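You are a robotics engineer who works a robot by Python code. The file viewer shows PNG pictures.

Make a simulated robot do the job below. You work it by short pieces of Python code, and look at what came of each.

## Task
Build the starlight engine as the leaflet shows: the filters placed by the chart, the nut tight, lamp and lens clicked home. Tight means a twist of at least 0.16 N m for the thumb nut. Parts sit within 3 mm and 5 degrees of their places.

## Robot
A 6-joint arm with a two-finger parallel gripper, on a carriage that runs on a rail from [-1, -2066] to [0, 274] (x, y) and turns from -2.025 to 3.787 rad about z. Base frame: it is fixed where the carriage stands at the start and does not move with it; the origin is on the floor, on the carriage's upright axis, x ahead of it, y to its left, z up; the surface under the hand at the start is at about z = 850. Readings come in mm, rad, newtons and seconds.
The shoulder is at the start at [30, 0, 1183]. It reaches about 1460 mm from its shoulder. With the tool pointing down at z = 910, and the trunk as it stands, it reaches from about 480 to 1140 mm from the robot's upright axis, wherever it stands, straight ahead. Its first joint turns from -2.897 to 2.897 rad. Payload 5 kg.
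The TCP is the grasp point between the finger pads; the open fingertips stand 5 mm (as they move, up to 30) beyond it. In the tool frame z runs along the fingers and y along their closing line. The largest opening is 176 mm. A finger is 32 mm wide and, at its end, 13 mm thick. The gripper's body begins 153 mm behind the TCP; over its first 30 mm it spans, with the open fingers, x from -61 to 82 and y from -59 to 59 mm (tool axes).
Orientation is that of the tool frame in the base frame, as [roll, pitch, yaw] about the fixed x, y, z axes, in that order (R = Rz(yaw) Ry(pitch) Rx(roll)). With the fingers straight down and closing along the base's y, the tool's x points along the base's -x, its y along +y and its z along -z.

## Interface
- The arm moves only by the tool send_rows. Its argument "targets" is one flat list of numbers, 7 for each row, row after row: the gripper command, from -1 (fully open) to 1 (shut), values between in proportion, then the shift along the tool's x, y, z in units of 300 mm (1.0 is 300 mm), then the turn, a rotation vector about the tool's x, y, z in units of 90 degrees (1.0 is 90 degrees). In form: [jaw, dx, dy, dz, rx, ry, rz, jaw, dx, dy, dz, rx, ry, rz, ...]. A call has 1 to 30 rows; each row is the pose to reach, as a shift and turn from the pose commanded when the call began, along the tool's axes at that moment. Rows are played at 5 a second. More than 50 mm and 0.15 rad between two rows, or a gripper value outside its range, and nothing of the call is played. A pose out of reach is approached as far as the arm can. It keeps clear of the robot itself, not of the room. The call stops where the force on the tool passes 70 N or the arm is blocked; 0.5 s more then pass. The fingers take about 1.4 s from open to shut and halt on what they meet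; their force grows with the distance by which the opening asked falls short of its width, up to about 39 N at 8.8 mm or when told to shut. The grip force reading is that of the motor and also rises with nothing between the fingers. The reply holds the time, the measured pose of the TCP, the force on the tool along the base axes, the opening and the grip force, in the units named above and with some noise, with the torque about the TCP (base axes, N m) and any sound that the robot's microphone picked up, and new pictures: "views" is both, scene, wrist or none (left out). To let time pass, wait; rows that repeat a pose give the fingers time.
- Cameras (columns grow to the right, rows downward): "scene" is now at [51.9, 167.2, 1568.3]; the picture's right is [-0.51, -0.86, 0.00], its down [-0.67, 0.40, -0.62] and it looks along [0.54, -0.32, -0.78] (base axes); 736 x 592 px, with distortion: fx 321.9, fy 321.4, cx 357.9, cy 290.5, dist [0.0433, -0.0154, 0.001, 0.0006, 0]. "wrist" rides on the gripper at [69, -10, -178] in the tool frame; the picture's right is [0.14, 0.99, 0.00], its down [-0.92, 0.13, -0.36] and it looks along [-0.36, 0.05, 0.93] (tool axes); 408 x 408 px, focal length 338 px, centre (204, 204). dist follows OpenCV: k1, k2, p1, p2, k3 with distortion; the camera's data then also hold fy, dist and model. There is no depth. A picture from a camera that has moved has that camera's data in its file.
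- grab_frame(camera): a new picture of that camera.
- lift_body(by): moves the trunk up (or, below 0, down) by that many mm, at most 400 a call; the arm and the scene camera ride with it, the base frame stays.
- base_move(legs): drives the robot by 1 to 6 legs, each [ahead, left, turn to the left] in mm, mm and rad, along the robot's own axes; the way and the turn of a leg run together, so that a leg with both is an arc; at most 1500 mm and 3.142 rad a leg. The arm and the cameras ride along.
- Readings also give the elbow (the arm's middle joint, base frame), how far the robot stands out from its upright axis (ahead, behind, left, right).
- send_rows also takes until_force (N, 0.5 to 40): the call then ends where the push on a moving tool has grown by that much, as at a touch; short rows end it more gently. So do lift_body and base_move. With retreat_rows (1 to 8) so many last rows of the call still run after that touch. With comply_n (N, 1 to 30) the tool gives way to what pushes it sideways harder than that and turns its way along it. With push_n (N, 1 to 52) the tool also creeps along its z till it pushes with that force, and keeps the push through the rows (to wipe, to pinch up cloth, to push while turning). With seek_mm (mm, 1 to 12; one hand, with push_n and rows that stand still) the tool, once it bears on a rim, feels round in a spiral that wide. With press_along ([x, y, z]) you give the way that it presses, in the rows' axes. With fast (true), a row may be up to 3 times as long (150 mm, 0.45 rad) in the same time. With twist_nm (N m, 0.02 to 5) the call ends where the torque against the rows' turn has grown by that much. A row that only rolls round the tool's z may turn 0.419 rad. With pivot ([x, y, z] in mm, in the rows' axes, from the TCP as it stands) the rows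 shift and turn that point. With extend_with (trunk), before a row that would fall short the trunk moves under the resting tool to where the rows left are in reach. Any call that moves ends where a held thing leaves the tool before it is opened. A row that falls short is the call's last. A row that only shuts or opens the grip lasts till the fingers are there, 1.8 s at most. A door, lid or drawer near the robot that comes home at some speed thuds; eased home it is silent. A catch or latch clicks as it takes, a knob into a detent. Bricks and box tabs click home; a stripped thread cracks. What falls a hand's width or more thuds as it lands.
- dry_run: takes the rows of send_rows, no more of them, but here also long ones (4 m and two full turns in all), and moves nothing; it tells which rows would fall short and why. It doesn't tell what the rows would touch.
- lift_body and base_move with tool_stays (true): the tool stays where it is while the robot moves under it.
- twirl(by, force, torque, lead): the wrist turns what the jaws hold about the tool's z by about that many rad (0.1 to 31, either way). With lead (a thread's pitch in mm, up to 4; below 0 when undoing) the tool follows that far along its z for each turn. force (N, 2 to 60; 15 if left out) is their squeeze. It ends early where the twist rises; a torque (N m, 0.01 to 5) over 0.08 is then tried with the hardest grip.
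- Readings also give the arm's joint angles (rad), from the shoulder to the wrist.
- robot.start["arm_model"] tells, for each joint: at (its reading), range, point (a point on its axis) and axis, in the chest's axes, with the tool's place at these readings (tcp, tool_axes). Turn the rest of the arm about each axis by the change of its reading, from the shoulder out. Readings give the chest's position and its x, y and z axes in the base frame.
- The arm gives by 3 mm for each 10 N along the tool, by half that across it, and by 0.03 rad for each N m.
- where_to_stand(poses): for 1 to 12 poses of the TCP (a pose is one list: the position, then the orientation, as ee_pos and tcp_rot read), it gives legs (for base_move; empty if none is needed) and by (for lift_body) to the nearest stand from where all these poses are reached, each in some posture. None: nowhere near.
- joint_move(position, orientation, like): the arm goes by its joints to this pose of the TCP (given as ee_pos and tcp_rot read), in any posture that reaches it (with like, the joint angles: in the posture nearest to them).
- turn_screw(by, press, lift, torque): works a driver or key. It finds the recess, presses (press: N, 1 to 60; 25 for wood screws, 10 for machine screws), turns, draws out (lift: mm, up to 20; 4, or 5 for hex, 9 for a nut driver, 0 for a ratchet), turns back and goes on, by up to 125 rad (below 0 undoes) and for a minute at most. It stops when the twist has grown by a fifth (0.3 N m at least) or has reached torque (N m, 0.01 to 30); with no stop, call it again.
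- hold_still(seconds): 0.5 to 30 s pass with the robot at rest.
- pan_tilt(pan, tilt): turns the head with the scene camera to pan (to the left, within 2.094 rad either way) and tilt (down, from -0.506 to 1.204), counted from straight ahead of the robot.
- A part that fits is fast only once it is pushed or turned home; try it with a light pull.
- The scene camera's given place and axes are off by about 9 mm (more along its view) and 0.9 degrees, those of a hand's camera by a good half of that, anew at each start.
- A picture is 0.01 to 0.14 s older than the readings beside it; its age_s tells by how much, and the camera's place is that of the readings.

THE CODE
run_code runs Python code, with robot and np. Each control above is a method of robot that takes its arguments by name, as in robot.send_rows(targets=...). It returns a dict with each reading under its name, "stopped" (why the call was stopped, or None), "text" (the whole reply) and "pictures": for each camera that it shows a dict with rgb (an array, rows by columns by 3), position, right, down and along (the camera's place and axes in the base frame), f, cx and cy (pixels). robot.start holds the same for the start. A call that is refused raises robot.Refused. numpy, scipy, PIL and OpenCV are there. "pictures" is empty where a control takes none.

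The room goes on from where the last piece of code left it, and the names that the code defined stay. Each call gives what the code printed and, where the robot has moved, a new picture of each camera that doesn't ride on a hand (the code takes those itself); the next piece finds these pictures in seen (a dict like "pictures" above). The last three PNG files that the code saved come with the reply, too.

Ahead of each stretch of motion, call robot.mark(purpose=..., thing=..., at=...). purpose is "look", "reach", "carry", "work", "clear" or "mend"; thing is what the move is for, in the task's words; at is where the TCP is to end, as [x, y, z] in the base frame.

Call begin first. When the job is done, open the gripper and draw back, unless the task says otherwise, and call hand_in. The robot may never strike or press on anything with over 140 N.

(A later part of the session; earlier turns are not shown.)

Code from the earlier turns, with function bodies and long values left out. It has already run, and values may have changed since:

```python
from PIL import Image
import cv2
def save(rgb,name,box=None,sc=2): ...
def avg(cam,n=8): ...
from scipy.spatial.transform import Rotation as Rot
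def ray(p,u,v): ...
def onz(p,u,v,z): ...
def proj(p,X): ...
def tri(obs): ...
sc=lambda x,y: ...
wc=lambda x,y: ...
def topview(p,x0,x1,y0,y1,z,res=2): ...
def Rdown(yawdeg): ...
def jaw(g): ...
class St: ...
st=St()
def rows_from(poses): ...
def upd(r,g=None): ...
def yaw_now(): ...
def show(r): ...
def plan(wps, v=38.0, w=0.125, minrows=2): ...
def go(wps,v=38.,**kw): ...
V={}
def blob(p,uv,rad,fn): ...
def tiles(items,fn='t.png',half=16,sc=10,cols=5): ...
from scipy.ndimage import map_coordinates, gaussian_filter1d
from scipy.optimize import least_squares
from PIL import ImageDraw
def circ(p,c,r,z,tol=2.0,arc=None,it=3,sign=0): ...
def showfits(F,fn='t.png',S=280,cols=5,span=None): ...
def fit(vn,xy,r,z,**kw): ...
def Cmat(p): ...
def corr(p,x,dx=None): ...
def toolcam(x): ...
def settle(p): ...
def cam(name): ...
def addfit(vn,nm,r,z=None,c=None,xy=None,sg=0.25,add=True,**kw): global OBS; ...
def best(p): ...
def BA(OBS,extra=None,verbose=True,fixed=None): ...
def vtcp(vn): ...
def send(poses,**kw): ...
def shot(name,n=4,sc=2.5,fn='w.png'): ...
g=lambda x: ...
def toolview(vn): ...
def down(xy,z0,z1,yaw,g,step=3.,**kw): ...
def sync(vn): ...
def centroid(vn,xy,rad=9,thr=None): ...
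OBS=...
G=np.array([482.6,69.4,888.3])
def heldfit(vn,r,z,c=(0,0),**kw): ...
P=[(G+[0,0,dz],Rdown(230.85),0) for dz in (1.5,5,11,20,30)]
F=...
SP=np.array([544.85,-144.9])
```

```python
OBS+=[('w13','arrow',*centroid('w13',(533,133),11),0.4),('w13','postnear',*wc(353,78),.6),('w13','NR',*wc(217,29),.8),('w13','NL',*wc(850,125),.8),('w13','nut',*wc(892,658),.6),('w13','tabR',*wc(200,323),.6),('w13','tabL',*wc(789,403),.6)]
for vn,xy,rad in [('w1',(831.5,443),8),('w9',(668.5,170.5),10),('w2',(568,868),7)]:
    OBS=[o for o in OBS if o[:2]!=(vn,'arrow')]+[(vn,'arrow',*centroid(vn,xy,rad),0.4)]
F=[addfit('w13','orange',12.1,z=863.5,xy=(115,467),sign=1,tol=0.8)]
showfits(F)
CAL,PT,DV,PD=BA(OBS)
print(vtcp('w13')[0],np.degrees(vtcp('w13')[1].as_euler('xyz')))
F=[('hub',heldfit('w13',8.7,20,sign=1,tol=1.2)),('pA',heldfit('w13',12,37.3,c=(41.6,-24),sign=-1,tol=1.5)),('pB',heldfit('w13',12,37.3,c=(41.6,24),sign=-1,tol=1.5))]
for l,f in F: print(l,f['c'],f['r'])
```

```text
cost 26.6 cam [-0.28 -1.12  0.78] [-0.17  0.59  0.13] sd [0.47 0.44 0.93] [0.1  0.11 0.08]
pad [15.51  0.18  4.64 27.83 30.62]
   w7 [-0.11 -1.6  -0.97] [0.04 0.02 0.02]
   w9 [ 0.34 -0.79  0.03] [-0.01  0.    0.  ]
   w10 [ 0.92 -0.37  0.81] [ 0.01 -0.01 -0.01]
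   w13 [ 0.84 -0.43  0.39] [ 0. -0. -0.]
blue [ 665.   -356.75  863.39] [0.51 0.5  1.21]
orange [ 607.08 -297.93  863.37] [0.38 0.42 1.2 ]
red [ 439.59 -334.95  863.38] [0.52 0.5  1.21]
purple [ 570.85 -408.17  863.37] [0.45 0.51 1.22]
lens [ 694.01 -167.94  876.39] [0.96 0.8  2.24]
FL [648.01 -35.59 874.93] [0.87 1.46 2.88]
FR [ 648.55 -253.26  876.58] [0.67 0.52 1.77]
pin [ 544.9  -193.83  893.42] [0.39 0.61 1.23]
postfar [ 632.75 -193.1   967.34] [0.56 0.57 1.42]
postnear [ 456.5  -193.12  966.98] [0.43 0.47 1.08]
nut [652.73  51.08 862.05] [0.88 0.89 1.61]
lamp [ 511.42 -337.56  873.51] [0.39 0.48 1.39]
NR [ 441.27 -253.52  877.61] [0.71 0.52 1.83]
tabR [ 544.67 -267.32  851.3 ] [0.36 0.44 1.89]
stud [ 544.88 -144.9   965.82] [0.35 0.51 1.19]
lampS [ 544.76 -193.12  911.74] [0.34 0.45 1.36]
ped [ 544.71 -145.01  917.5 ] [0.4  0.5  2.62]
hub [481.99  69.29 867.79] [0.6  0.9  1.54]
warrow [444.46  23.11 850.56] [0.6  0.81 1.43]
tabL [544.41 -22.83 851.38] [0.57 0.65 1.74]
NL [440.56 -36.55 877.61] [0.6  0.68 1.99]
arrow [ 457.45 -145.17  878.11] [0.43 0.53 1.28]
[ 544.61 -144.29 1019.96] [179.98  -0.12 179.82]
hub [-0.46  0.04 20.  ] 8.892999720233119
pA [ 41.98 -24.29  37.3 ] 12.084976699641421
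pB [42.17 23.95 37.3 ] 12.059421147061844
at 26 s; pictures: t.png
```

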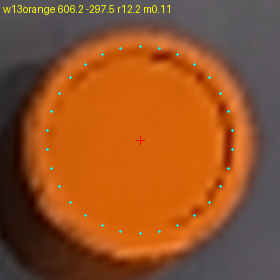

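```python
sync('w13')
T=np.array([545.25,-144.75])
P=[([544.7,-144.7,z],Rdown(179.9),0) for z in (1015,1010,1005,1000,995,990)]+[([545.0,-144.75,985],Rdown(179.9),0)]+down(T,985,951,179.9,0,step=3.5)
r=send(P,until_force=6)
p=shot('w14')
```

```text
t 29.6 pos [546.0, -146.1, 960.9] rot [-3.14, 0.004, 3.14] yaw 179.9 F [-0.8, 0.5, 0.8] T [0.01, -0.01, 0.01] gap 28.0 gf 38.6 stop stopped in row 17: the force on the tool changed by as much as was asked; the commanded pose now lies on the row's line, as far along as the tool got
   > joints allow a turn about the tool's z of: [3.316, -2.618]
   > stopped in row 17: the force on the tool changed by as much as was asked; the commanded pose now lies on the row's line, as far along as the tool got
w14 cmd [ 546.  -146.1  960.9] cam-cmd [-1.02  1.15 -0.32] ee-cmd [0. 0. 0.] rot cam [-0.2   0.04  0.06] ee [0. 0. 0.]
at 30 s; pictures: scene, w.png
```

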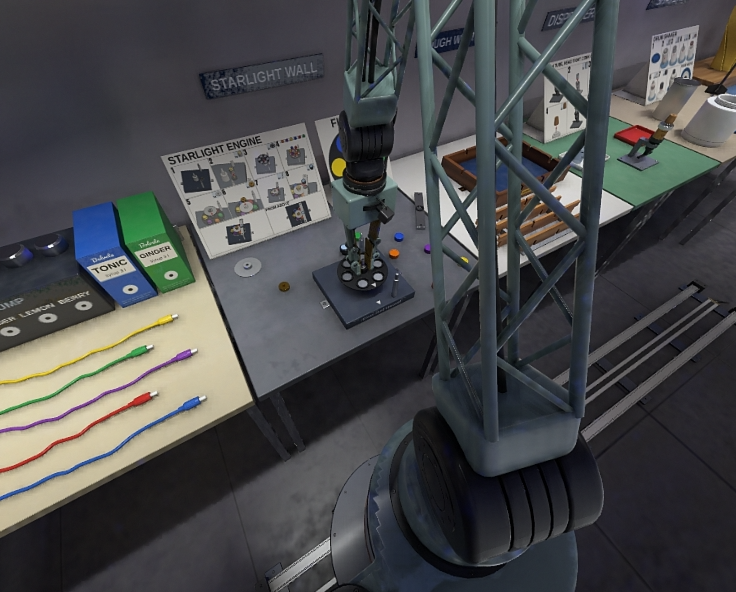

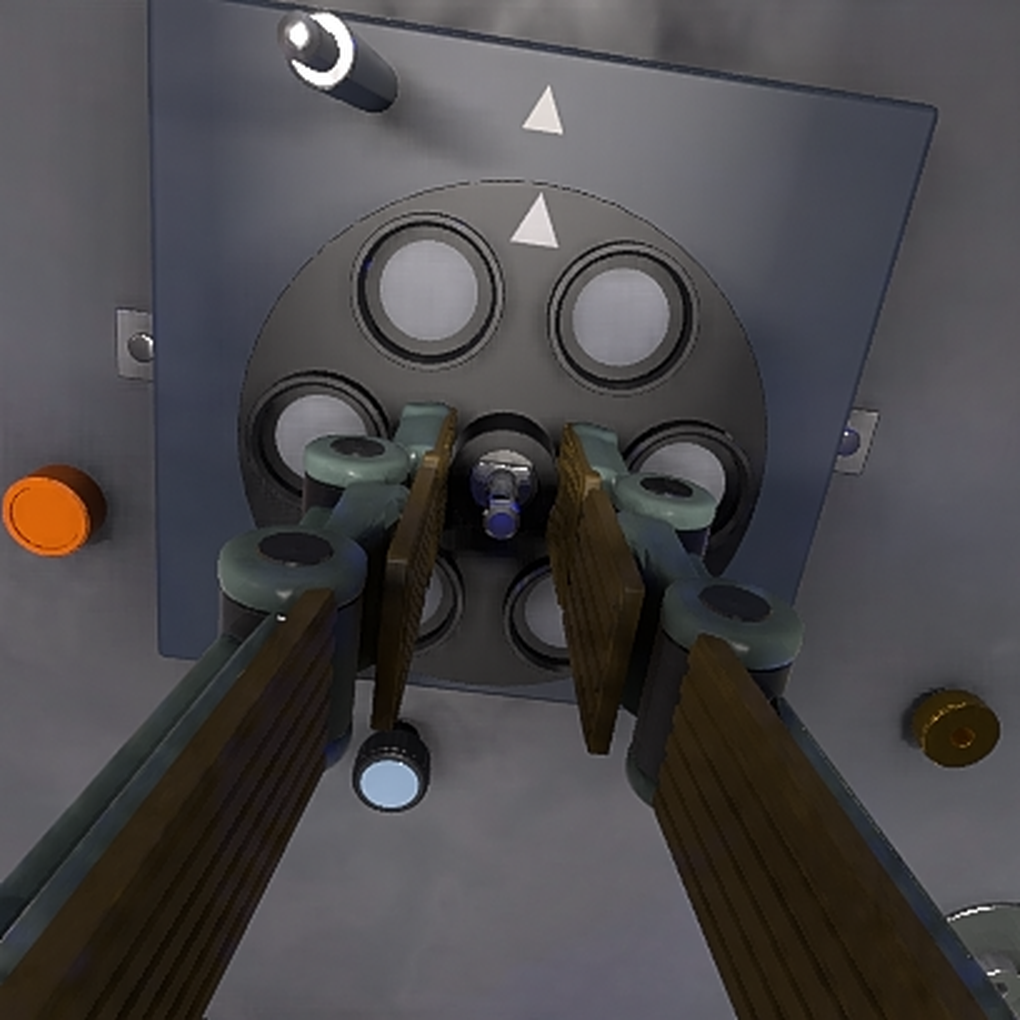

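```python
OBS+=[('w14','arrow',*centroid('w14',(545,117),13),0.4),('w14','postnear',*wc(297,34),.6),('w14','NL',*wc(938,107),.8),('w14','nut',*wc(961,736),.6),('w14','stud',*wc(500.5,522),.5),('w14','FR',*wc(158,657),.8)]
F=[addfit('w14','orange',12.1,z=863.5,xy=(45,516),sign=1,tol=0.8),addfit('w14','lens',11,z=877,xy=(389,784),sign=-1,tol=1.2,sg=0.6)]
CAL,PT,DV,PD=BA(OBS,verbose=False)
print(vtcp('w14')[0],PT['stud'],PT['lens'])
for vn in ['w2','w6','w7']:
  for z in [917,920]:
    F.append((vn+' %d'%z,dict(p=cam(vn),c=np.array([*SP,z]),r=18.,med=0)))
showfits(F,cols=4,S=340)
save(g(V['w14']['rgb']),'a.png',(170,160,235,230),14)
```

```text
[ 545.51 -144.65  960.37] [ 544.8  -145.17  966.06] [ 693.83 -168.28  876.97]
at 30 s; pictures: t.png, a.png
```

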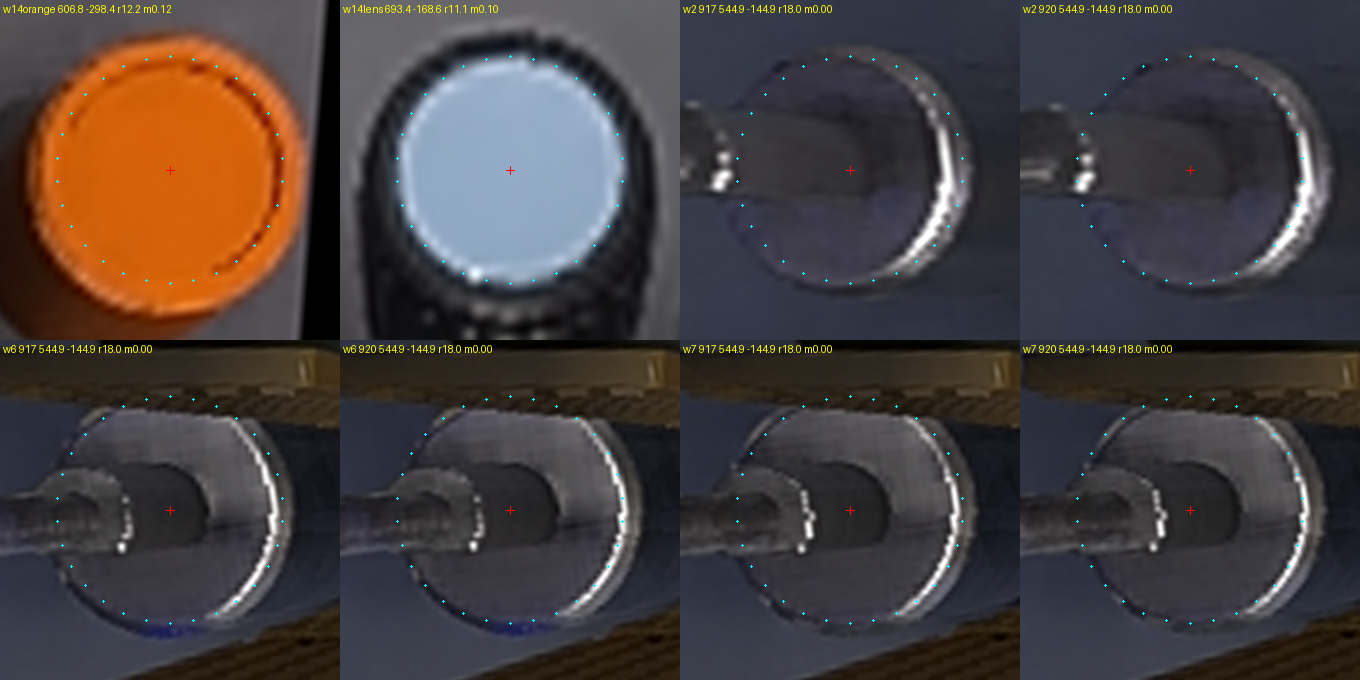

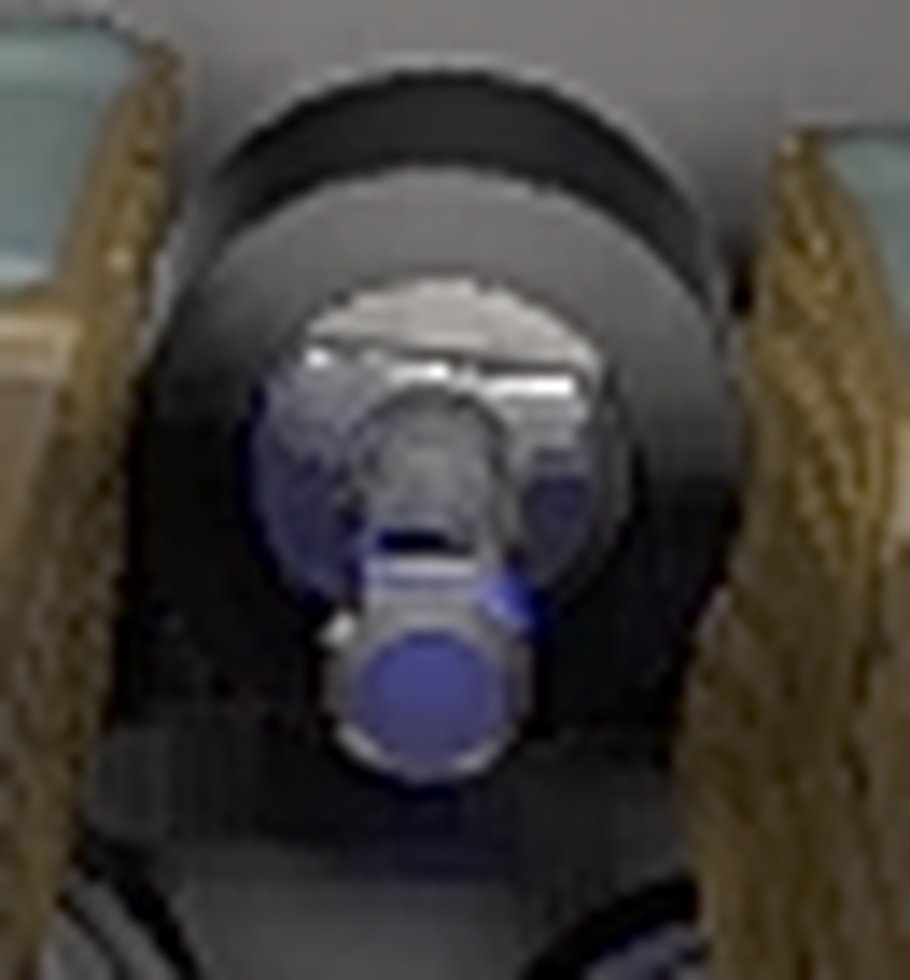

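```python
tc=toolcam(CAL)
data=[(28,30.3,(355,446),(665,486),(295,548),(735,604)),(44.4,30.6,(313,440),(707,491),(235,540),(791,607)),(89.6,27.8,(197,429),(817,510),(69,526),(940,632))]
for k,nm in [(2,'low'),(4,'up')]:
    def f(x):
        R=[]
        for d in data:
            for sgn,uv in zip((-1,1),d[k:k+2]):
                R+=list(proj(tc,[x[0],sgn*(d[0]/2+x[1]),d[1]-x[2]])[0]-wc(*uv))
        return R
    s=least_squares(f,[20,15,40]);print(nm,'cap x, offset from pad, above tip',s.x,np.abs(s.fun).max())
    x=s.x
    if nm=='low':
        for uv in [(305,458),(407,466)]: 
            o,d=ray(tc,*wc(*uv));print(o+d*(x[0]-2-o[0])/d[0])
    else:
        for uv in [(219,565),(366,575)]: 
            o,d=ray(tc,*wc(*uv));print(o+d*(x[0]-2-o[0])/d[0])
# side view of the finger in plane x=14
def sideview(vn,x,res=5):
    ys=np.arange(-70,70,1/res);zs=np.arange(-70,40,1/res);Z,Y=np.meshgrid(zs,ys,indexing='ij')
    uv=proj(tc,np.stack([np.full(Z.size,x),Y.ravel(),Z.ravel()],1)).astype(np.float32)
    im=cv2.remap(V[vn]['rgb'],uv[:,0].reshape(Z.shape),uv[:,1].reshape(Z.shape),cv2.INTER_CUBIC)
    im=g(im);im[::10*res]=(im[::10*res]*0.6).astype(np.uint8);im[:,::10*res]=(im[:,::10*res]*0.6).astype(np.uint8);return im
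Image.fromarray(np.hstack([sideview('w3',14),sideview('w3',20)])).save('a.png')
save(g(V['w3']['rgb']),'b.png',(95,145,180,215),14)
```

```text
low cap x, offset from pad, above tip [16.08 18.53 42.85] 1.4737633193593638
[ 14.08 -41.35 -18.29]
[ 14.08 -21.53 -15.13]
up cap x, offset from pad, above tip [16.39 19.22 94.64] 0.890117968720233
[ 14.39 -42.47 -68.92]
[ 14.39 -22.12 -66.46]
at 30 s; pictures: a.png, b.png
```

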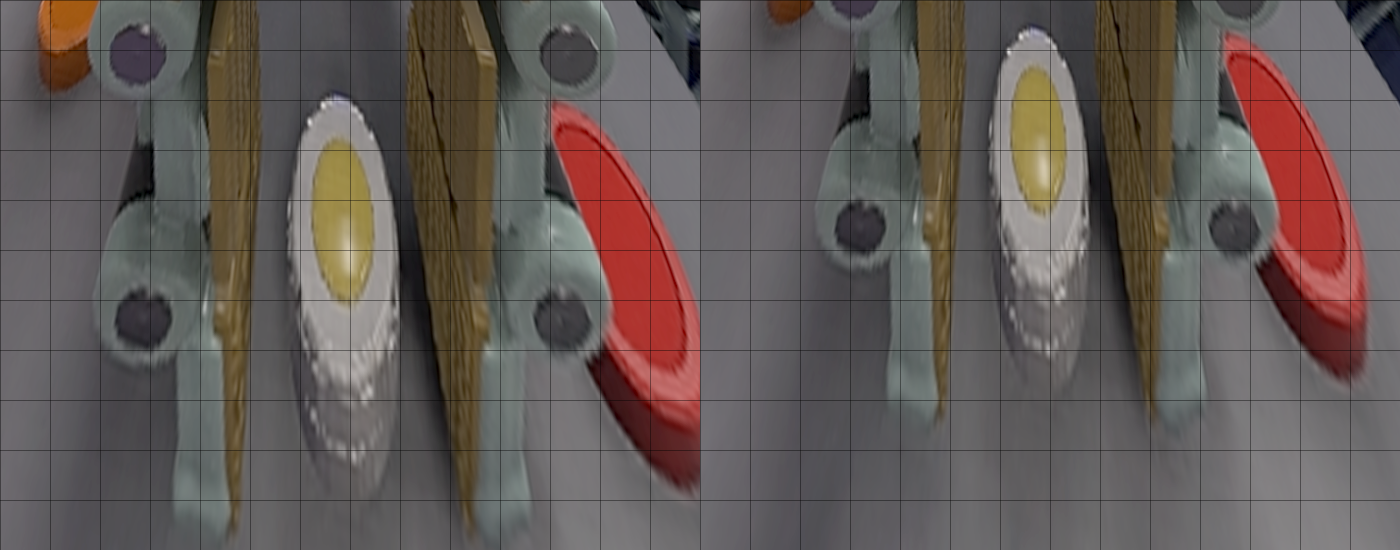

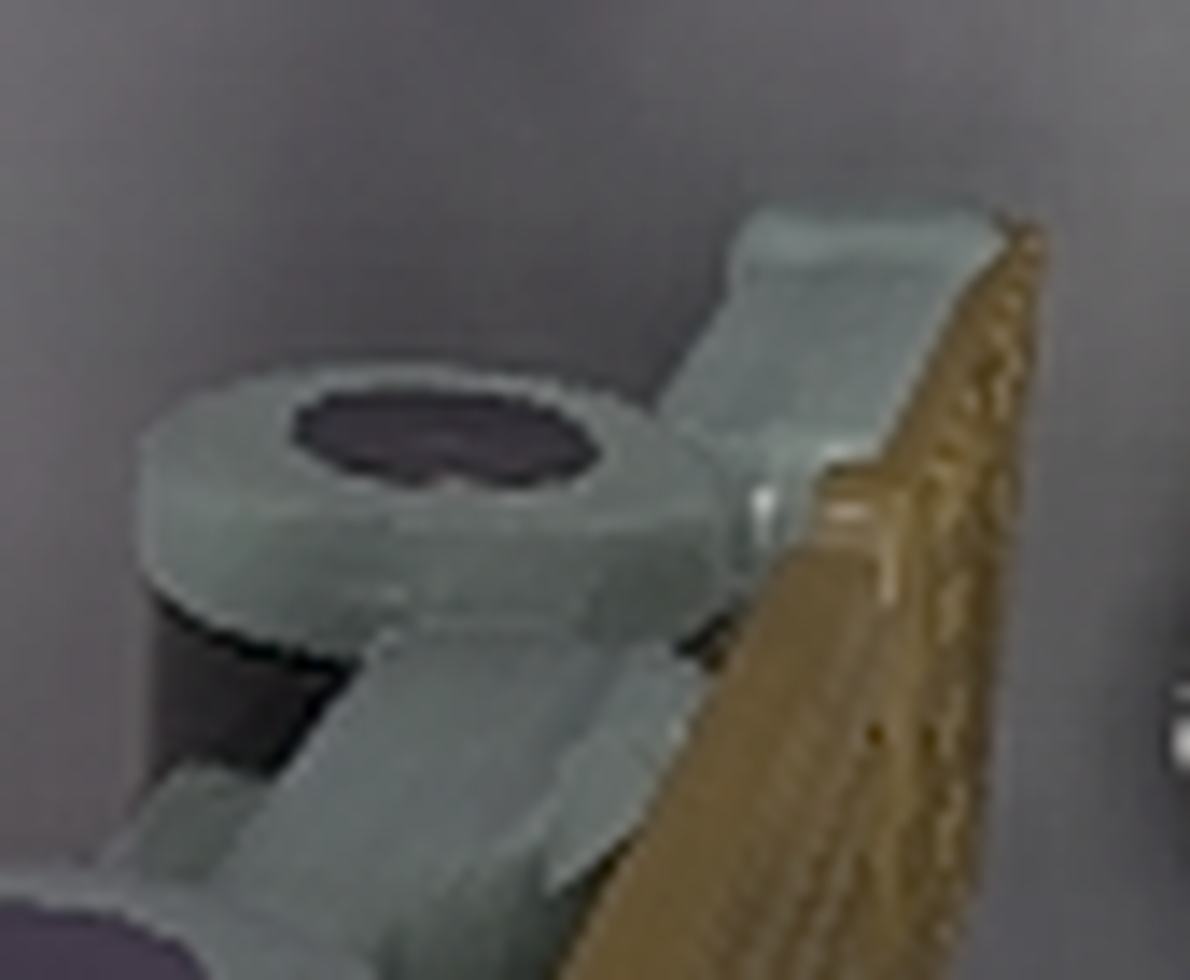

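```python
sync('w14')
robot.mark(purpose="clear",thing="filter wheel",at=[545.3,-144.8,1005])
p0=st.p.copy()
r=send([(p0,st.R,40)])
WC=np.array([544.8,-145.0])
def ux(yaw): return np.array([np.cos(np.radians(yaw)),np.sin(np.radians(yaw))])
PK={'orange':210,'purple':150,'yellow':90,'blue':30,'red':330,'green':270}
POCK={k:WC+48*ux(a) for k,a in PK.items()}
name='orange';yaw=210;off=8*ux(PK[name])
G=np.array([*(PT[name][:2]+off),885.])
robot.mark(purpose="reach",thing="orange filter",at=G.tolist())
r=go([([*p0[:2],995],181,42),([560,-190,1012],190,44),([595,-288,975],206,44),([*G[:2],925],yaw,44),(G,yaw,44)],v=36)
p=shot('w15')
f=heldfit('w15',12.1,21.6,c=(-8,0),sign=1,tol=2.0);print(f['c'],f['r'],f['med'])
```

```text
t 30.4 pos [545.5, -145.9, 960.8] rot [-3.14, 0.003, 3.14] yaw 179.9 F [-0.3, -0.1, 2.8] T [-0.02, 0.02, 0.02] gap 39.9 gf 0.1 stop None
   > mean force: [-0.19, -0.18, 1.99]
   > joints allow a turn about the tool's z of: [3.316, -2.618]
t 32.7 pos [600.5, -302.1, 884.5] rot [3.138, 0.003, -2.616] yaw 210.0 F [-0.7, -0.2, -0.3] T [-0.04, -0.05, 0.0] gap 44.0 gf 0.0 stop None
   > joints allow a turn about the tool's z of: [4.014, -1.92]
w15 cmd [ 600.1  -302.05  885.  ] cam-cmd [-0.87  0.28 -1.34] ee-cmd [ 0.4  -0.05 -0.5 ] rot cam [ 0.21 -0.    0.12] ee [ 0.26 -0.05  0.11]
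[-8.51 -0.24 21.6 ] 12.131208512295402 0.0771042168451288
at 33 s; pictures: scene, w.png
```

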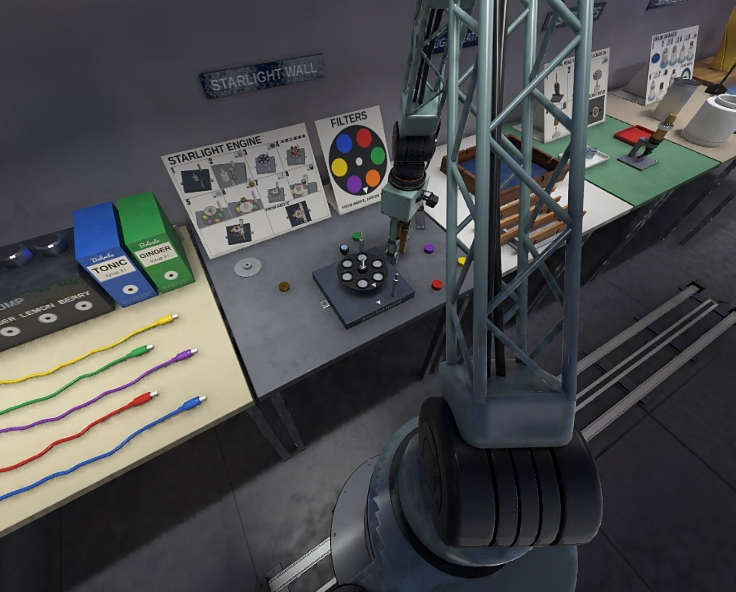

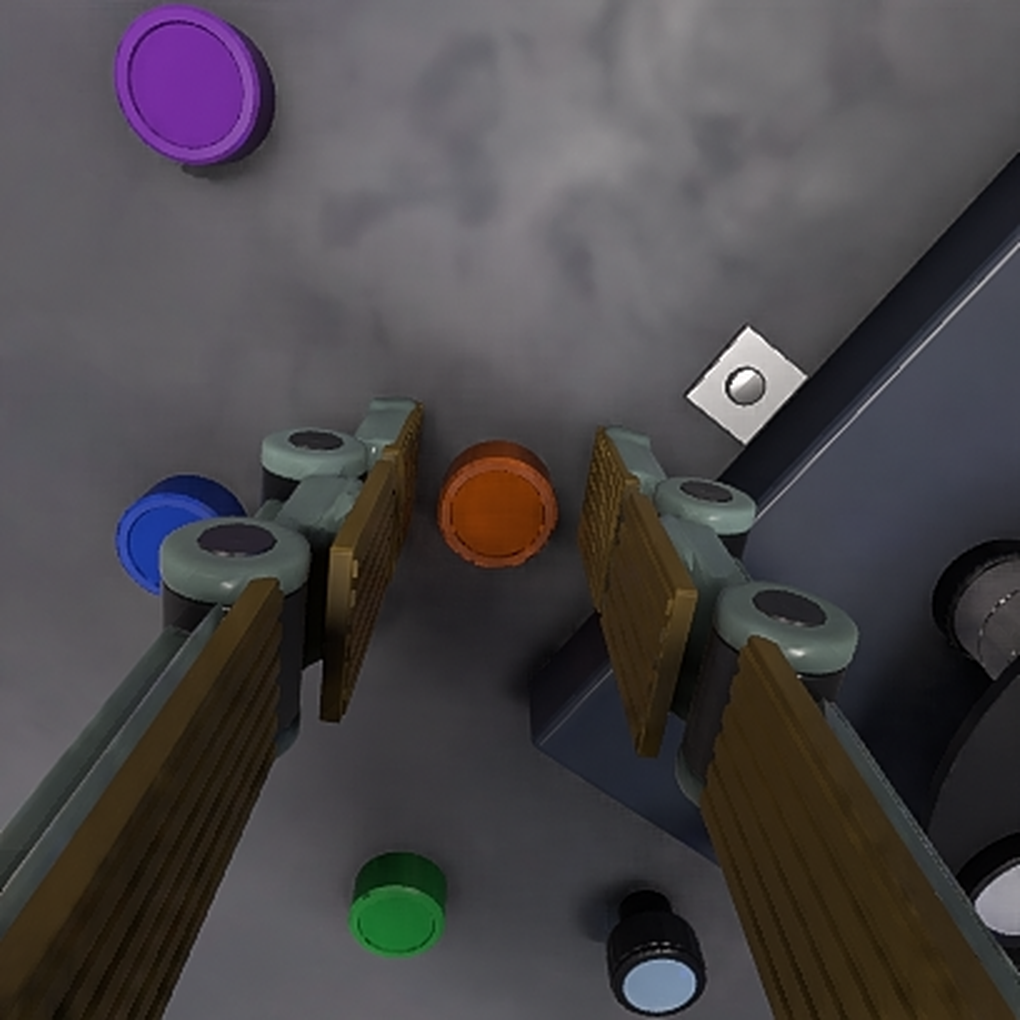

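```python
F=[addfit('w15','orange',12.1,z=863.4,xy=(497,513),sign=1,tol=0.8),addfit('w15','purple',12.1,z=863.4,xy=(186,84),sign=1,tol=0.8),addfit('w15','green',12.1,z=863.4,xy=(396,922),sign=1,tol=1.0),addfit('w15','lens',11,z=877,xy=(661,984),sign=-1,tol=1.2,sg=0.6)]
OBS+=[('w15','tabR',*wc(745,386),.6)]
CAL,PT,DV,PD=BA(OBS,verbose=False);showfits(F)
for k in ['orange','purple','green','lens','blue','red']:print(k,PT[k])
sync('w15');print(st.p)
G=np.array([*(PT['orange'][:2]+off),PT['orange'][2]+23.2])
GF=23
r=send([(G,Rdown(yaw),40),(G,Rdown(yaw),GF),(G,Rdown(yaw),GF)])
p=shot('w16',fn=None)
f=heldfit('w16',12.1,23.2,c=(-8,0),sign=1,tol=1.5);print(f['c'],f['r'],f['med'])
robot.mark(purpose="carry",thing="orange filter",at=[*(POCK['orange']+off),963])
T=POCK['orange']+off
def lift(G,yaw,g,dzs=(1.5,5.5)): return [(G+[0,0,dz],Rdown(yaw),g) for dz in dzs]
def go_after(pre,wps,v=36,**kw):
    keep=(st.p,st.R,st.g);st.p,st.R,st.g=np.array(pre[-1][0]),pre[-1][1],pre[-1][2]
    P=plan(wps,v=v);st.p,st.R,st.g=keep
    assert len(pre)+len(P)<=30
    return send(pre+P,**kw)
r=go_after(lift(G,yaw,GF),[([G[0]-5,G[1]+3,945],yaw,GF),([560,-250,1008],yaw,GF),([T[0]+8,T[1]-8,1012],yaw,GF),([*T,992],yaw,GF)])
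p=shot('w17')
f=heldfit('w17',12.1,23.2,c=(-8,0),sign=1,tol=1.5);print(f['c'],f['r'],f['med'])
```

```text
orange [ 606.96 -298.04  863.91]
purple [ 570.72 -408.21  863.93]
green [ 734.62 -238.66  863.92]
lens [ 693.88 -168.32  876.85]
blue [ 664.82 -356.87  863.94]
red [ 439.69 -335.05  863.93]
[ 600.   -301.72  883.72]
t 33.6 pos [599.2, -302.4, 887.5] rot [-3.14, -0.003, -2.616] yaw 210.0 F [0.0, -0.1, 0.1] T [-0.02, -0.02, -0.01] gap 30.2 gf 22.5 stop None
   > mean force: [0.05, -0.19, 0.46]
   > joints allow a turn about the tool's z of: [4.014, -1.92]
w16 cmd [ 600.03 -302.04  887.11] cam-cmd [ 0.07 -0.69 -0.93] ee-cmd [-0.83 -0.36  0.39] rot cam [-0.26  0.14  0.12] ee [-0.17  0.1   0.11]
[-8.85  0.01 23.2 ] 12.045057775613081 0.10025911311849445
t 36.1 pos [497.8, -174.1, 993.5] rot [-3.14, -0.003, -2.616] yaw 210.0 F [0.1, -0.7, 0.8] T [0.02, -0.06, 0.01] gap 30.2 gf 22.7 stop None
   > joints allow a turn about the tool's z of: [3.84, -2.094]
w17 cmd [ 496.3 -173.   992. ] cam-cmd [ 1.78 -0.62  0.69] ee-cmd [ 1.5 -1.1  1.5] rot cam [-0.21  0.16  0.07] ee [-0.17  0.1   0.11]
[-8.84 -0.04 23.2 ] 12.03869794150327 0.09943759256038565
at 36 s; pictures: scene, t.png, w.png
```

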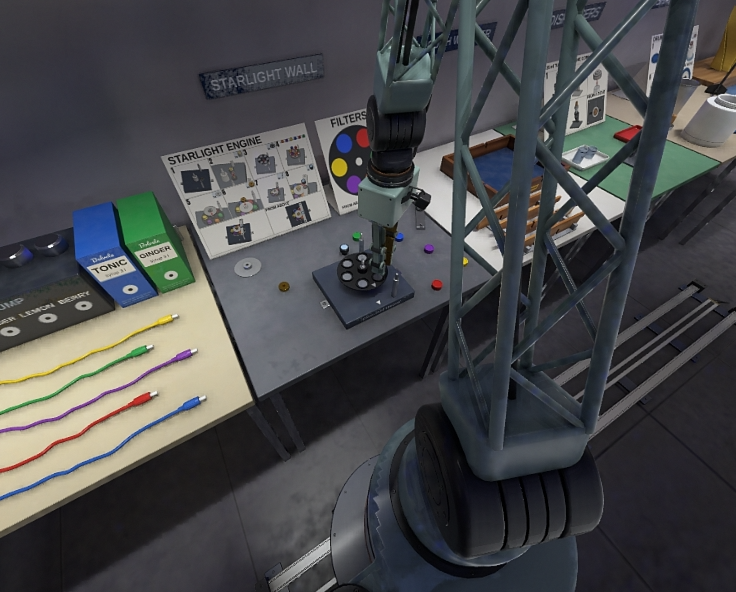

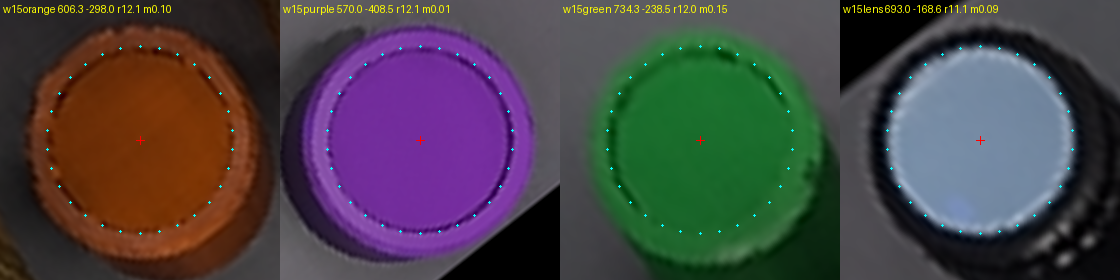

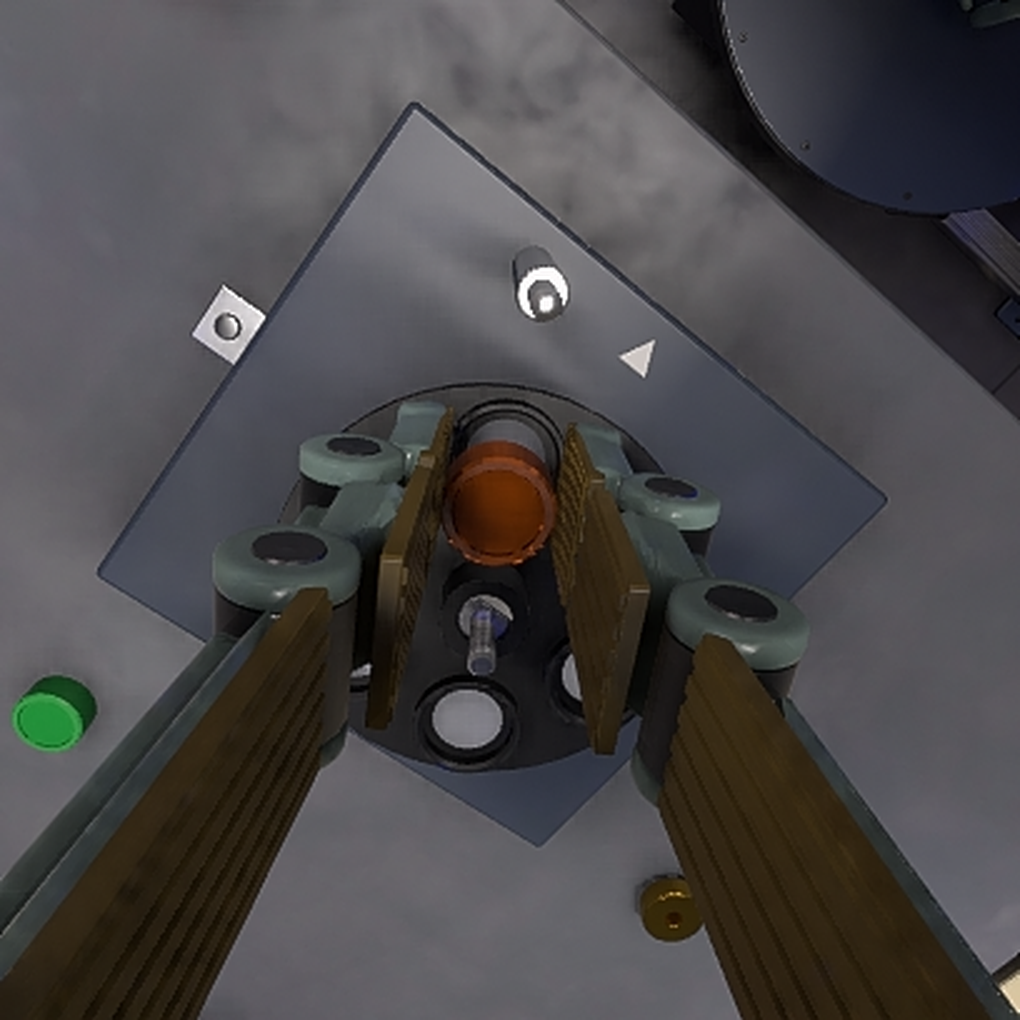

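```python
OBS+=[('w17','arrow',*centroid('w17',(641,358),11),0.4),('w17','postnear',*wc(545,302),.6),('w17','NR',*wc(414,101),.8),('w17','NL',*wc(888,499),.8),('w17','FR',*wc(97,574),.8),('w17','FL',*wc(539,847),.8),('w17','tabR',*wc(228,326),.6),('w17','stud',*wc(481,662),.6),('w17','nut',*wc(674,918),.8)]
F=[addfit('w17','green',12.1,z=863.9,xy=(47,723),sign=1,tol=1.0)]
CAL,PT,DV,PD=BA(OBS,verbose=False)
print(vtcp('w17')[0],PT['stud'],PT['postnear'],PT['arrow'])
ZD=924.0
F+=[addfit('w17','pk_blue',12,c=[*POCK['blue'],ZD],sign=-1,tol=1.5,add=False),addfit('w17','pk_or',12,c=[*POCK['orange'],ZD],sign=-1,tol=1.5,add=False,arc=[(140,280)]),
    addfit('w17','wheel',70,c=[*WC,ZD],tol=2,add=False,arc=[(150,195),(225,262),(5,48)]),('rim',dict(p=cam('w17'),c=np.array([*POCK['orange'],930.5]),r=18,med=0)),('rim',dict(p=cam('w17'),c=np.array([*POCK['blue'],930.5]),r=18,med=0))]
showfits(F,cols=3,S=420);print(POCK)
```

```text
[ 497.71 -174.04  993.15] [ 544.79 -145.2   966.  ] [ 456.68 -193.41  967.5 ] [ 457.62 -145.33  878.67]
{'orange': array([ 503.23, -169.  ]), 'purple': array([ 503.23, -121.  ]), 'yellow': array([544.8, -97. ]), 'blue': array([ 586.37, -121.  ]), 'red': array([ 586.37, -169.  ]), 'green': array([ 544.8, -193. ])}
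at 36 s; pictures: t.png
```

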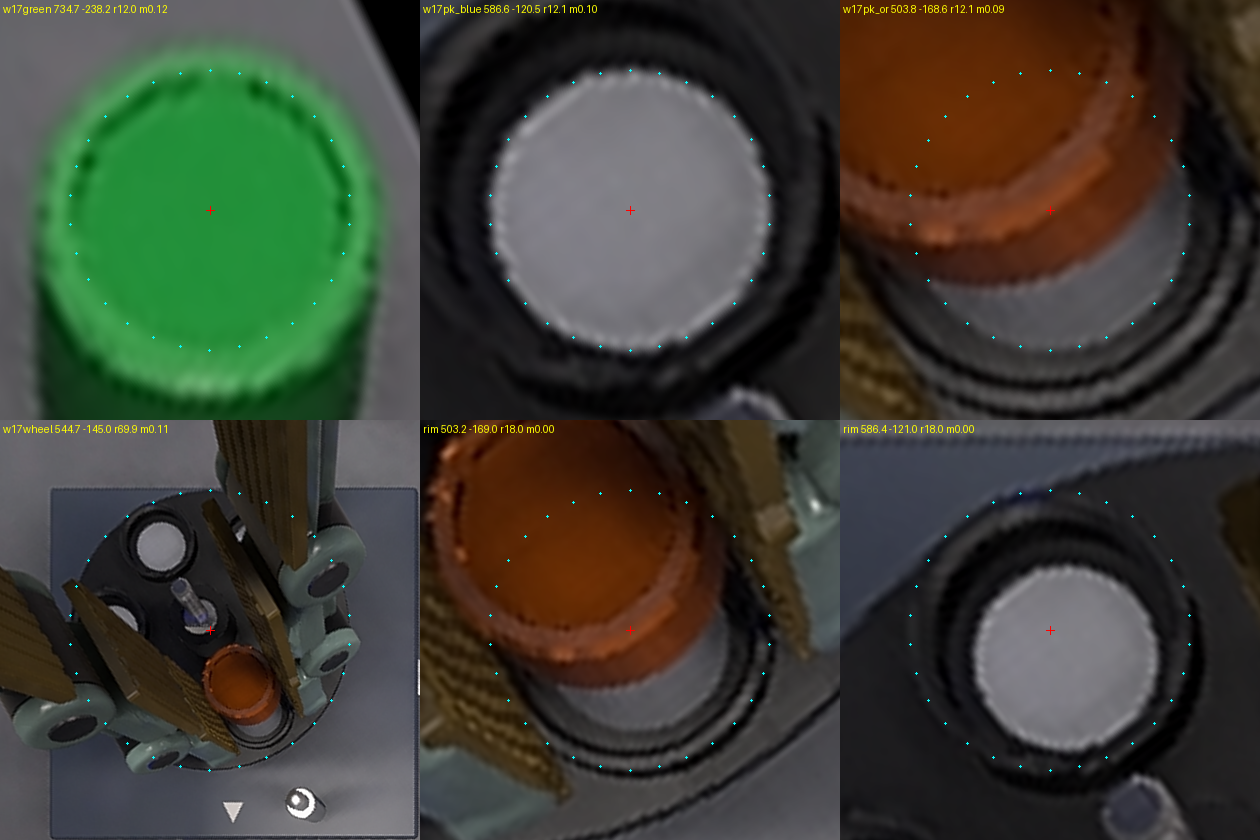

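```python
WC=np.array([544.8,-145.05]);POCK={k:WC+48*ux(a) for k,a in PK.items()}
def toolxy(v,yaw): # tool (x,y) -> base xy for a downward tool
    return Rdown(yaw).apply([v[0],v[1],0])[:2]
def held_est(f,rt=12.08):
    c0=toolcam(CAL)['position'];k=rt/f['r'];return c0+(f['c']-c0)*k
h=held_est(f);print(h)
sync('w17')
T=POCK['orange']-toolxy((h[:2]+f['c'][:2])/2,yaw);print(T,st.p)
r=send([([*T,986],Rdown(yaw),GF),([*T,980],Rdown(yaw),GF)]+down(T,980,958,yaw,GF,step=3),until_force=4)
p=shot('w18')
f=heldfit('w18',12.1,23.2,c=(-8.8,0),sign=1,tol=1.5);print(f['c'],f['r'],f['med'])
```

```text
[-9.11 -0.01 23.89]
[ 495.44 -173.52] [ 497.71 -174.04  993.15]
t 38.9 pos [495.3, -172.9, 961.5] rot [3.138, 0.003, -2.617] yaw 210.1 F [-0.4, 0.3, 0.2] T [-0.06, -0.09, 0.01] gap 30.2 gf 23.5 stop stopped in row 10: the force on the tool changed by as much as was asked; the commanded pose now lies on the row's line, as far along as the tool got
   > joints allow a turn about the tool's z of: [3.84, -2.094]
   > stopped in row 10: the force on the tool changed by as much as was asked; the commanded pose now lies on the row's line, as far along as the tool got
w18 cmd [ 495.3 -172.9  961.5] cam-cmd [-1.29  1.4   0.25] ee-cmd [0. 0. 0.] rot cam [-0.1   0.02  0.07] ee [0. 0. 0.]
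[-8.54 -0.   23.2 ] 12.179892299123072 0.10963642536024754
at 39 s; pictures: scene, w.png
```

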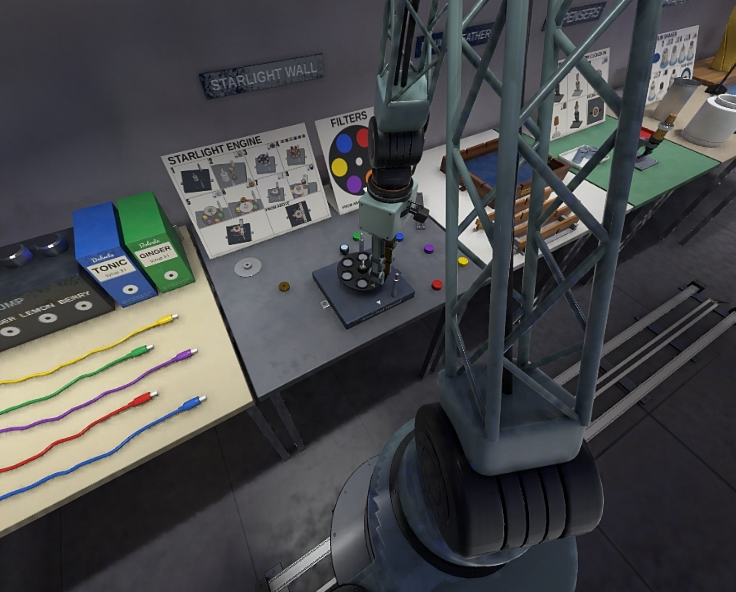

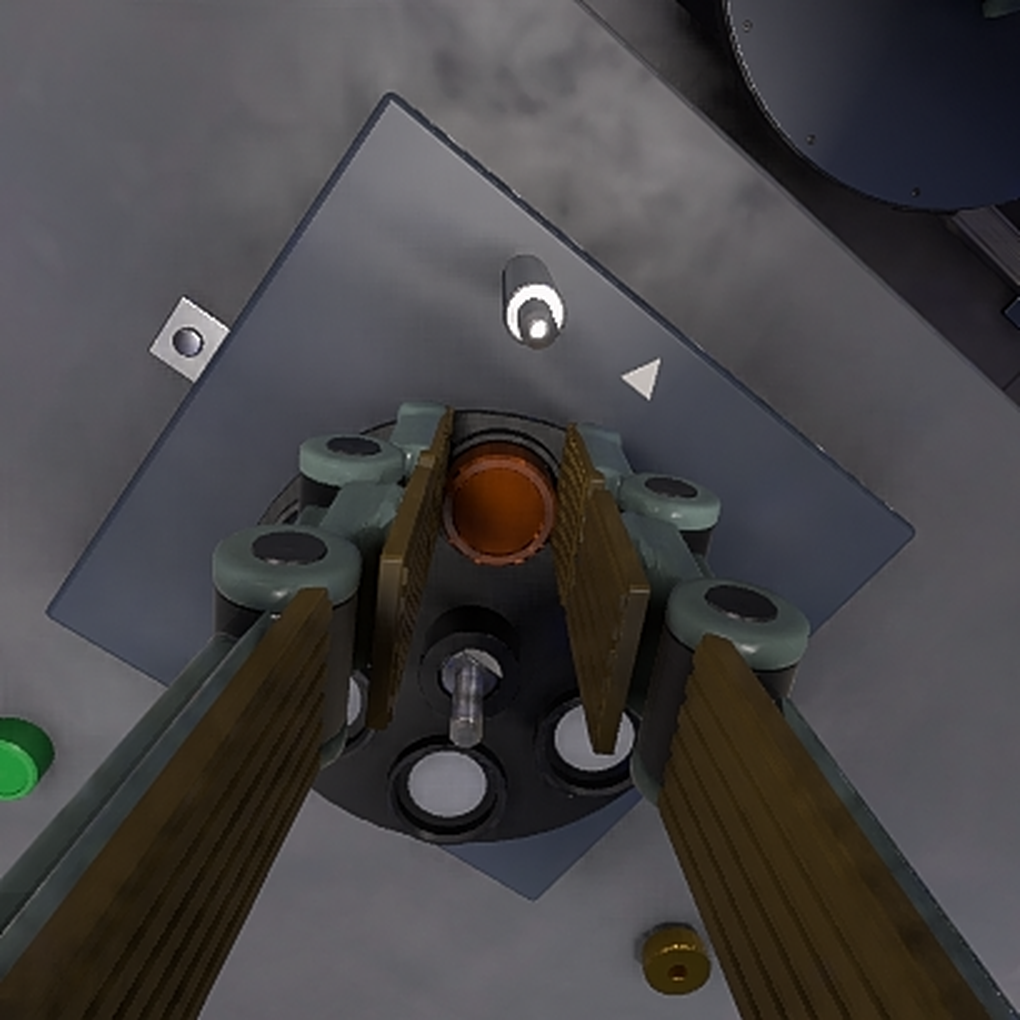

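```python
# mask of the fingers and held filter in the wrist picture (gap 30)
MASK=np.zeros((408,408),np.uint8)
for poly in [[(455,400),(392,398),(388,428),(296,430),(296,520),(208,540),(208,630),(0,880),(0,1020),(205,1020),(325,770),(352,750),(365,735),(395,730),(450,520)],
             [(565,420),(625,420),(635,468),(725,480),(715,570),(815,600),(800,700),(1020,990),(1020,1020),(740,1020),(655,805),(625,770),(590,758),(548,520)]]:
    cv2.fillPoly(MASK,[np.int32(np.array(poly)/2.5)],1)
def locate(vn,circles,extra_mask=None,verbose=True,dz_sd=0.7):
    # shift the camera so that model circles (c, r, sign) lie on the picture's edges
    p0=corr(V[vn],CAL);im=p0['rgb'].astype(float);M=MASK.copy()
    if extra_mask is not None: M|=extra_mask
    M=cv2.dilate(M,np.ones((3,3),np.uint8))
    off=V[vn]['ee']-settle(V[vn])[0];prior=off*0.4
    d=np.concatenate([prior,np.zeros(3)])
    for tol in (2.2,1.4,0.9,0.7):
        p=corr(V[vn],CAL,d);E=[]
        for i,(c,r,sign) in enumerate(circles):
            th=np.radians(np.arange(0,360,5. if r<30 else 2.));rs=np.arange(r-tol,r+tol+1e-6,0.1)
            X=np.stack([c[0]+np.outer(np.cos(th),rs),c[1]+np.outer(np.sin(th),rs),np.full((len(th),len(rs)),c[2])],-1)
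            uv=proj(p,X.reshape(-1,3));ok=((uv>1)&(uv<406)).all(1)
            ui=np.clip(np.round(uv).astype(int),0,407);ok&=M[ui[:,1],ui[:,0]]==0;ok=ok.reshape(X.shape[:2]).all(1)
            prof=map_coordinates(im.sum(2),[uv[:,1],uv[:,0]],order=1,mode='nearest').reshape(X.shape[:2])
            gr=sign*gaussian_filter1d(prof,2.5,axis=1,order=1,mode='nearest');j=gr.argmax(1)
            ok&=(j>0)&(j<len(rs)-1)&(gr.max(1)>2.5)
            u=uv.reshape(len(th),len(rs),2)[np.arange(len(th)),j]
            E+=[(i,*x) for x in u[ok]]
        E=np.array(E);idx=E[:,0].astype(int);C=np.array([c for c,_,_ in circles])[idx];Rr=np.array([r for _,r,_ in circles])[idx]
        def res(x):
            q=corr(V[vn],CAL,x);D=np.outer((E[:,1]-204)/q['f'],q['right'])+np.outer((E[:,2]-204)/q['f'],q['down'])+q['along']
            X=q['position']+D*((C[:,2]-q['position'][2])/D[:,2])[:,None]
            return np.concatenate([(np.linalg.norm(X[:,:2]-C[:,:2],axis=1)-Rr)/0.5,(x[:3]-prior)/np.array([1.5,1.5,dz_sd]),x[3:]/0.0008])
        s=least_squares(res,d,loss='soft_l1',f_scale=1.0,x_scale=[1,1,1,.001,.001,.001]);d=s.x
    DV[vn]=d
    if verbose:
        print('locate',vn,'d',d[:3],np.degrees(d[3:]),'n',np.bincount(idx,minlength=len(circles)),'med',np.median(np.abs(s.fun[:len(E)]))*0.5)
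        t=Image.fromarray(g(V[vn]['rgb'])).resize((1224,1224),Image.LANCZOS);dr=ImageDraw.Draw(t);q=corr(V[vn],CAL,d)
        for c,r,_ in circles:
            th=np.radians(np.arange(0,360,12.));uv=proj(q,np.stack([c[0]+r*np.cos(th),c[1]+r*np.sin(th),np.full(len(th),c[2])],1))
            for u,v in (uv+.5)*3: dr.ellipse([u-1.5,v-1.5,u+1.5,v+1.5],fill=(0,255,255))
        t.save('w.png')
    return d
def heldmask(h):
    m=np.zeros((408,408),np.uint8);th=np.radians(np.arange(0,360,10.))
    pts=np.vstack([proj(toolcam(CAL),np.stack([h[0]+15.3*np.cos(th),h[1]+15.3*np.sin(th),np.full(36,z)],1)) for z in (h[2],h[2]+16)])
    cv2.fillConvexPoly(m,cv2.convexHull(np.int32(np.round(pts))),1);return m
PLACED=['orange']
def wheel_circles():
    return [(np.array([*POCK[k],939.6]),12.1,1) if k in PLACED else (np.array([*POCK[k],924.6]),12.1,-1) for k in PK]
def release_and_fetch(name,yaw,via,loc_prev,xy=None):
    global G,off,f,h
    p0=st.p.copy();y0=yaw_now()
    robot.mark(purpose="clear",thing=PLACED[-1]+" filter",at=[*p0[:2],1000.])
    send([(p0,st.R,37)])
    off=8*ux(PK[name]);c=PT[name][:2] if xy is None else np.array(xy)
    G=np.array([*(c+off),PT['orange'][2]+23.4])
    robot.mark(purpose="reach",thing=name+" filter",at=G.tolist())
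    dy=yaw-y0
    go([([*p0[:2],997],y0+dy*0.02,39)]+[(v,y0+dy*k,44) for v,k in via]+[([*G[:2],925],yaw,44),(G,yaw,44)],v=36)
    shot(name+'_g',fn='a.png')
    sx=-8*np.cos(np.radians(yaw-PK[name]))
    f=heldfit(name+'_g',12.1,23.4,c=(sx,0),sign=1,tol=2.5);print('in tool',f['c'],f['r'],f['med'],held_est(f))
def grip_and_carry(name,yaw,via):
    global G,f,h,T
    sx=-8*np.cos(np.radians(yaw-PK[name]))
    dz=23.4-(held_est(f)[2]+23.4)/2
    G=st.p+[*toolxy([0,f['c'][1]],yaw),dz]
    send([(G,st.R,40),(G,st.R,GF),(G,st.R,GF)])
    T=POCK[name]-toolxy([f['c'][0],0],yaw)
    robot.mark(purpose="carry",thing=name+" filter",at=[*T,962.])
    go_after(lift(G,yaw,GF),[(v,yaw,GF) for v in via]+[([*T,994],yaw,GF)])
    shot(name+'_h',fn=None)
    f=heldfit(name+'_h',12.1,23.4,c=f['c'][:2],sign=1,tol=1.5);h=(held_est(f)+f['c'])/2;print('held',f['c'],f['r'],f['med'],h)
    locate(name+'_h',wheel_circles(),heldmask(h));print('tcp',vtcp(name+'_h')[0])
def insert(name,yaw):
    global T
    sync(name+'_h');T=POCK[name]-toolxy(h,yaw);print('T',T,'from',st.p)
    send([([*T,987],Rdown(yaw),GF),([*T,980],Rdown(yaw),GF)]+down(T,980,957,yaw,GF,step=3),until_force=4)
    shot(name+'_s',fn=None);q=heldfit(name+'_s',12.1,23.4,c=f['c'][:2],sign=1,tol=1.5);print('held',q['c'],q['r'])
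    locate(name+'_s',[c for c,k in zip(wheel_circles(),PK) if k!=name],heldmask(h));sync(name+'_s');print('seat',st.p)
print(locate('w17',wheel_circles()[1:]+[(np.array([*POCK['orange'],924.6]),12.1,-1)],heldmask(h)),vtcp('w17')[0])
locate('w18',wheel_circles()[1:],heldmask(h));sync('w18');print(st.p)
release_and_fetch('purple',150,[([505,-215,1012],0.2),([553,-375,985],0.85)],None)
```

```text
locate w17 d [-0.86 -1.04  1.28] [ 0.   -0.01 -0.02] n [ 0 16 72  0  0 27] med 0.10007149721788267
[-0.86 -1.04  1.28  0.   -0.   -0.  ] [ 497.25 -174.67  993.98]
locate w18 d [ 0.49  0.23 -2.89] [-0.02 -0.    0.05] n [ 0 32 72  0  0] med 0.20939749776211958
[ 494.48 -171.28  958.85]
t 39.6 pos [494.8, -173.0, 961.5] rot [3.137, 0.004, -2.622] yaw 210.1 F [0.2, 0.8, -0.5] T [0.02, -0.01, 0.02] gap 36.8 gf 0.1 stop None
   > mean force: [0.28, 0.09, 0.12]
   > joints allow a turn about the tool's z of: [3.84, -2.094]
t 42.6 pos [561.9, -407.0, 888.6] rot [3.14, -0.004, 2.612] yaw 150.0 F [0.2, 0.1, 0.4] T [-0.02, 0.03, -0.03] gap 44.0 gf 0.0 stop None
   > joints allow a turn about the tool's z of: [3.142, -2.793]
purple_g cmd [ 563.81 -404.17  887.33] cam-cmd [-1.55 -1.42  1.48] ee-cmd [-1.91 -2.83  1.27] rot cam [ 0.1   0.21 -0.42] ee [ 0.19  0.15 -0.34]
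in tool [-8.38  1.99 23.4 ] 11.889804371304379 0.06594366146835373 [-9.64  2.18 26.61]
at 43 s; pictures: scene, w.png, a.png
```

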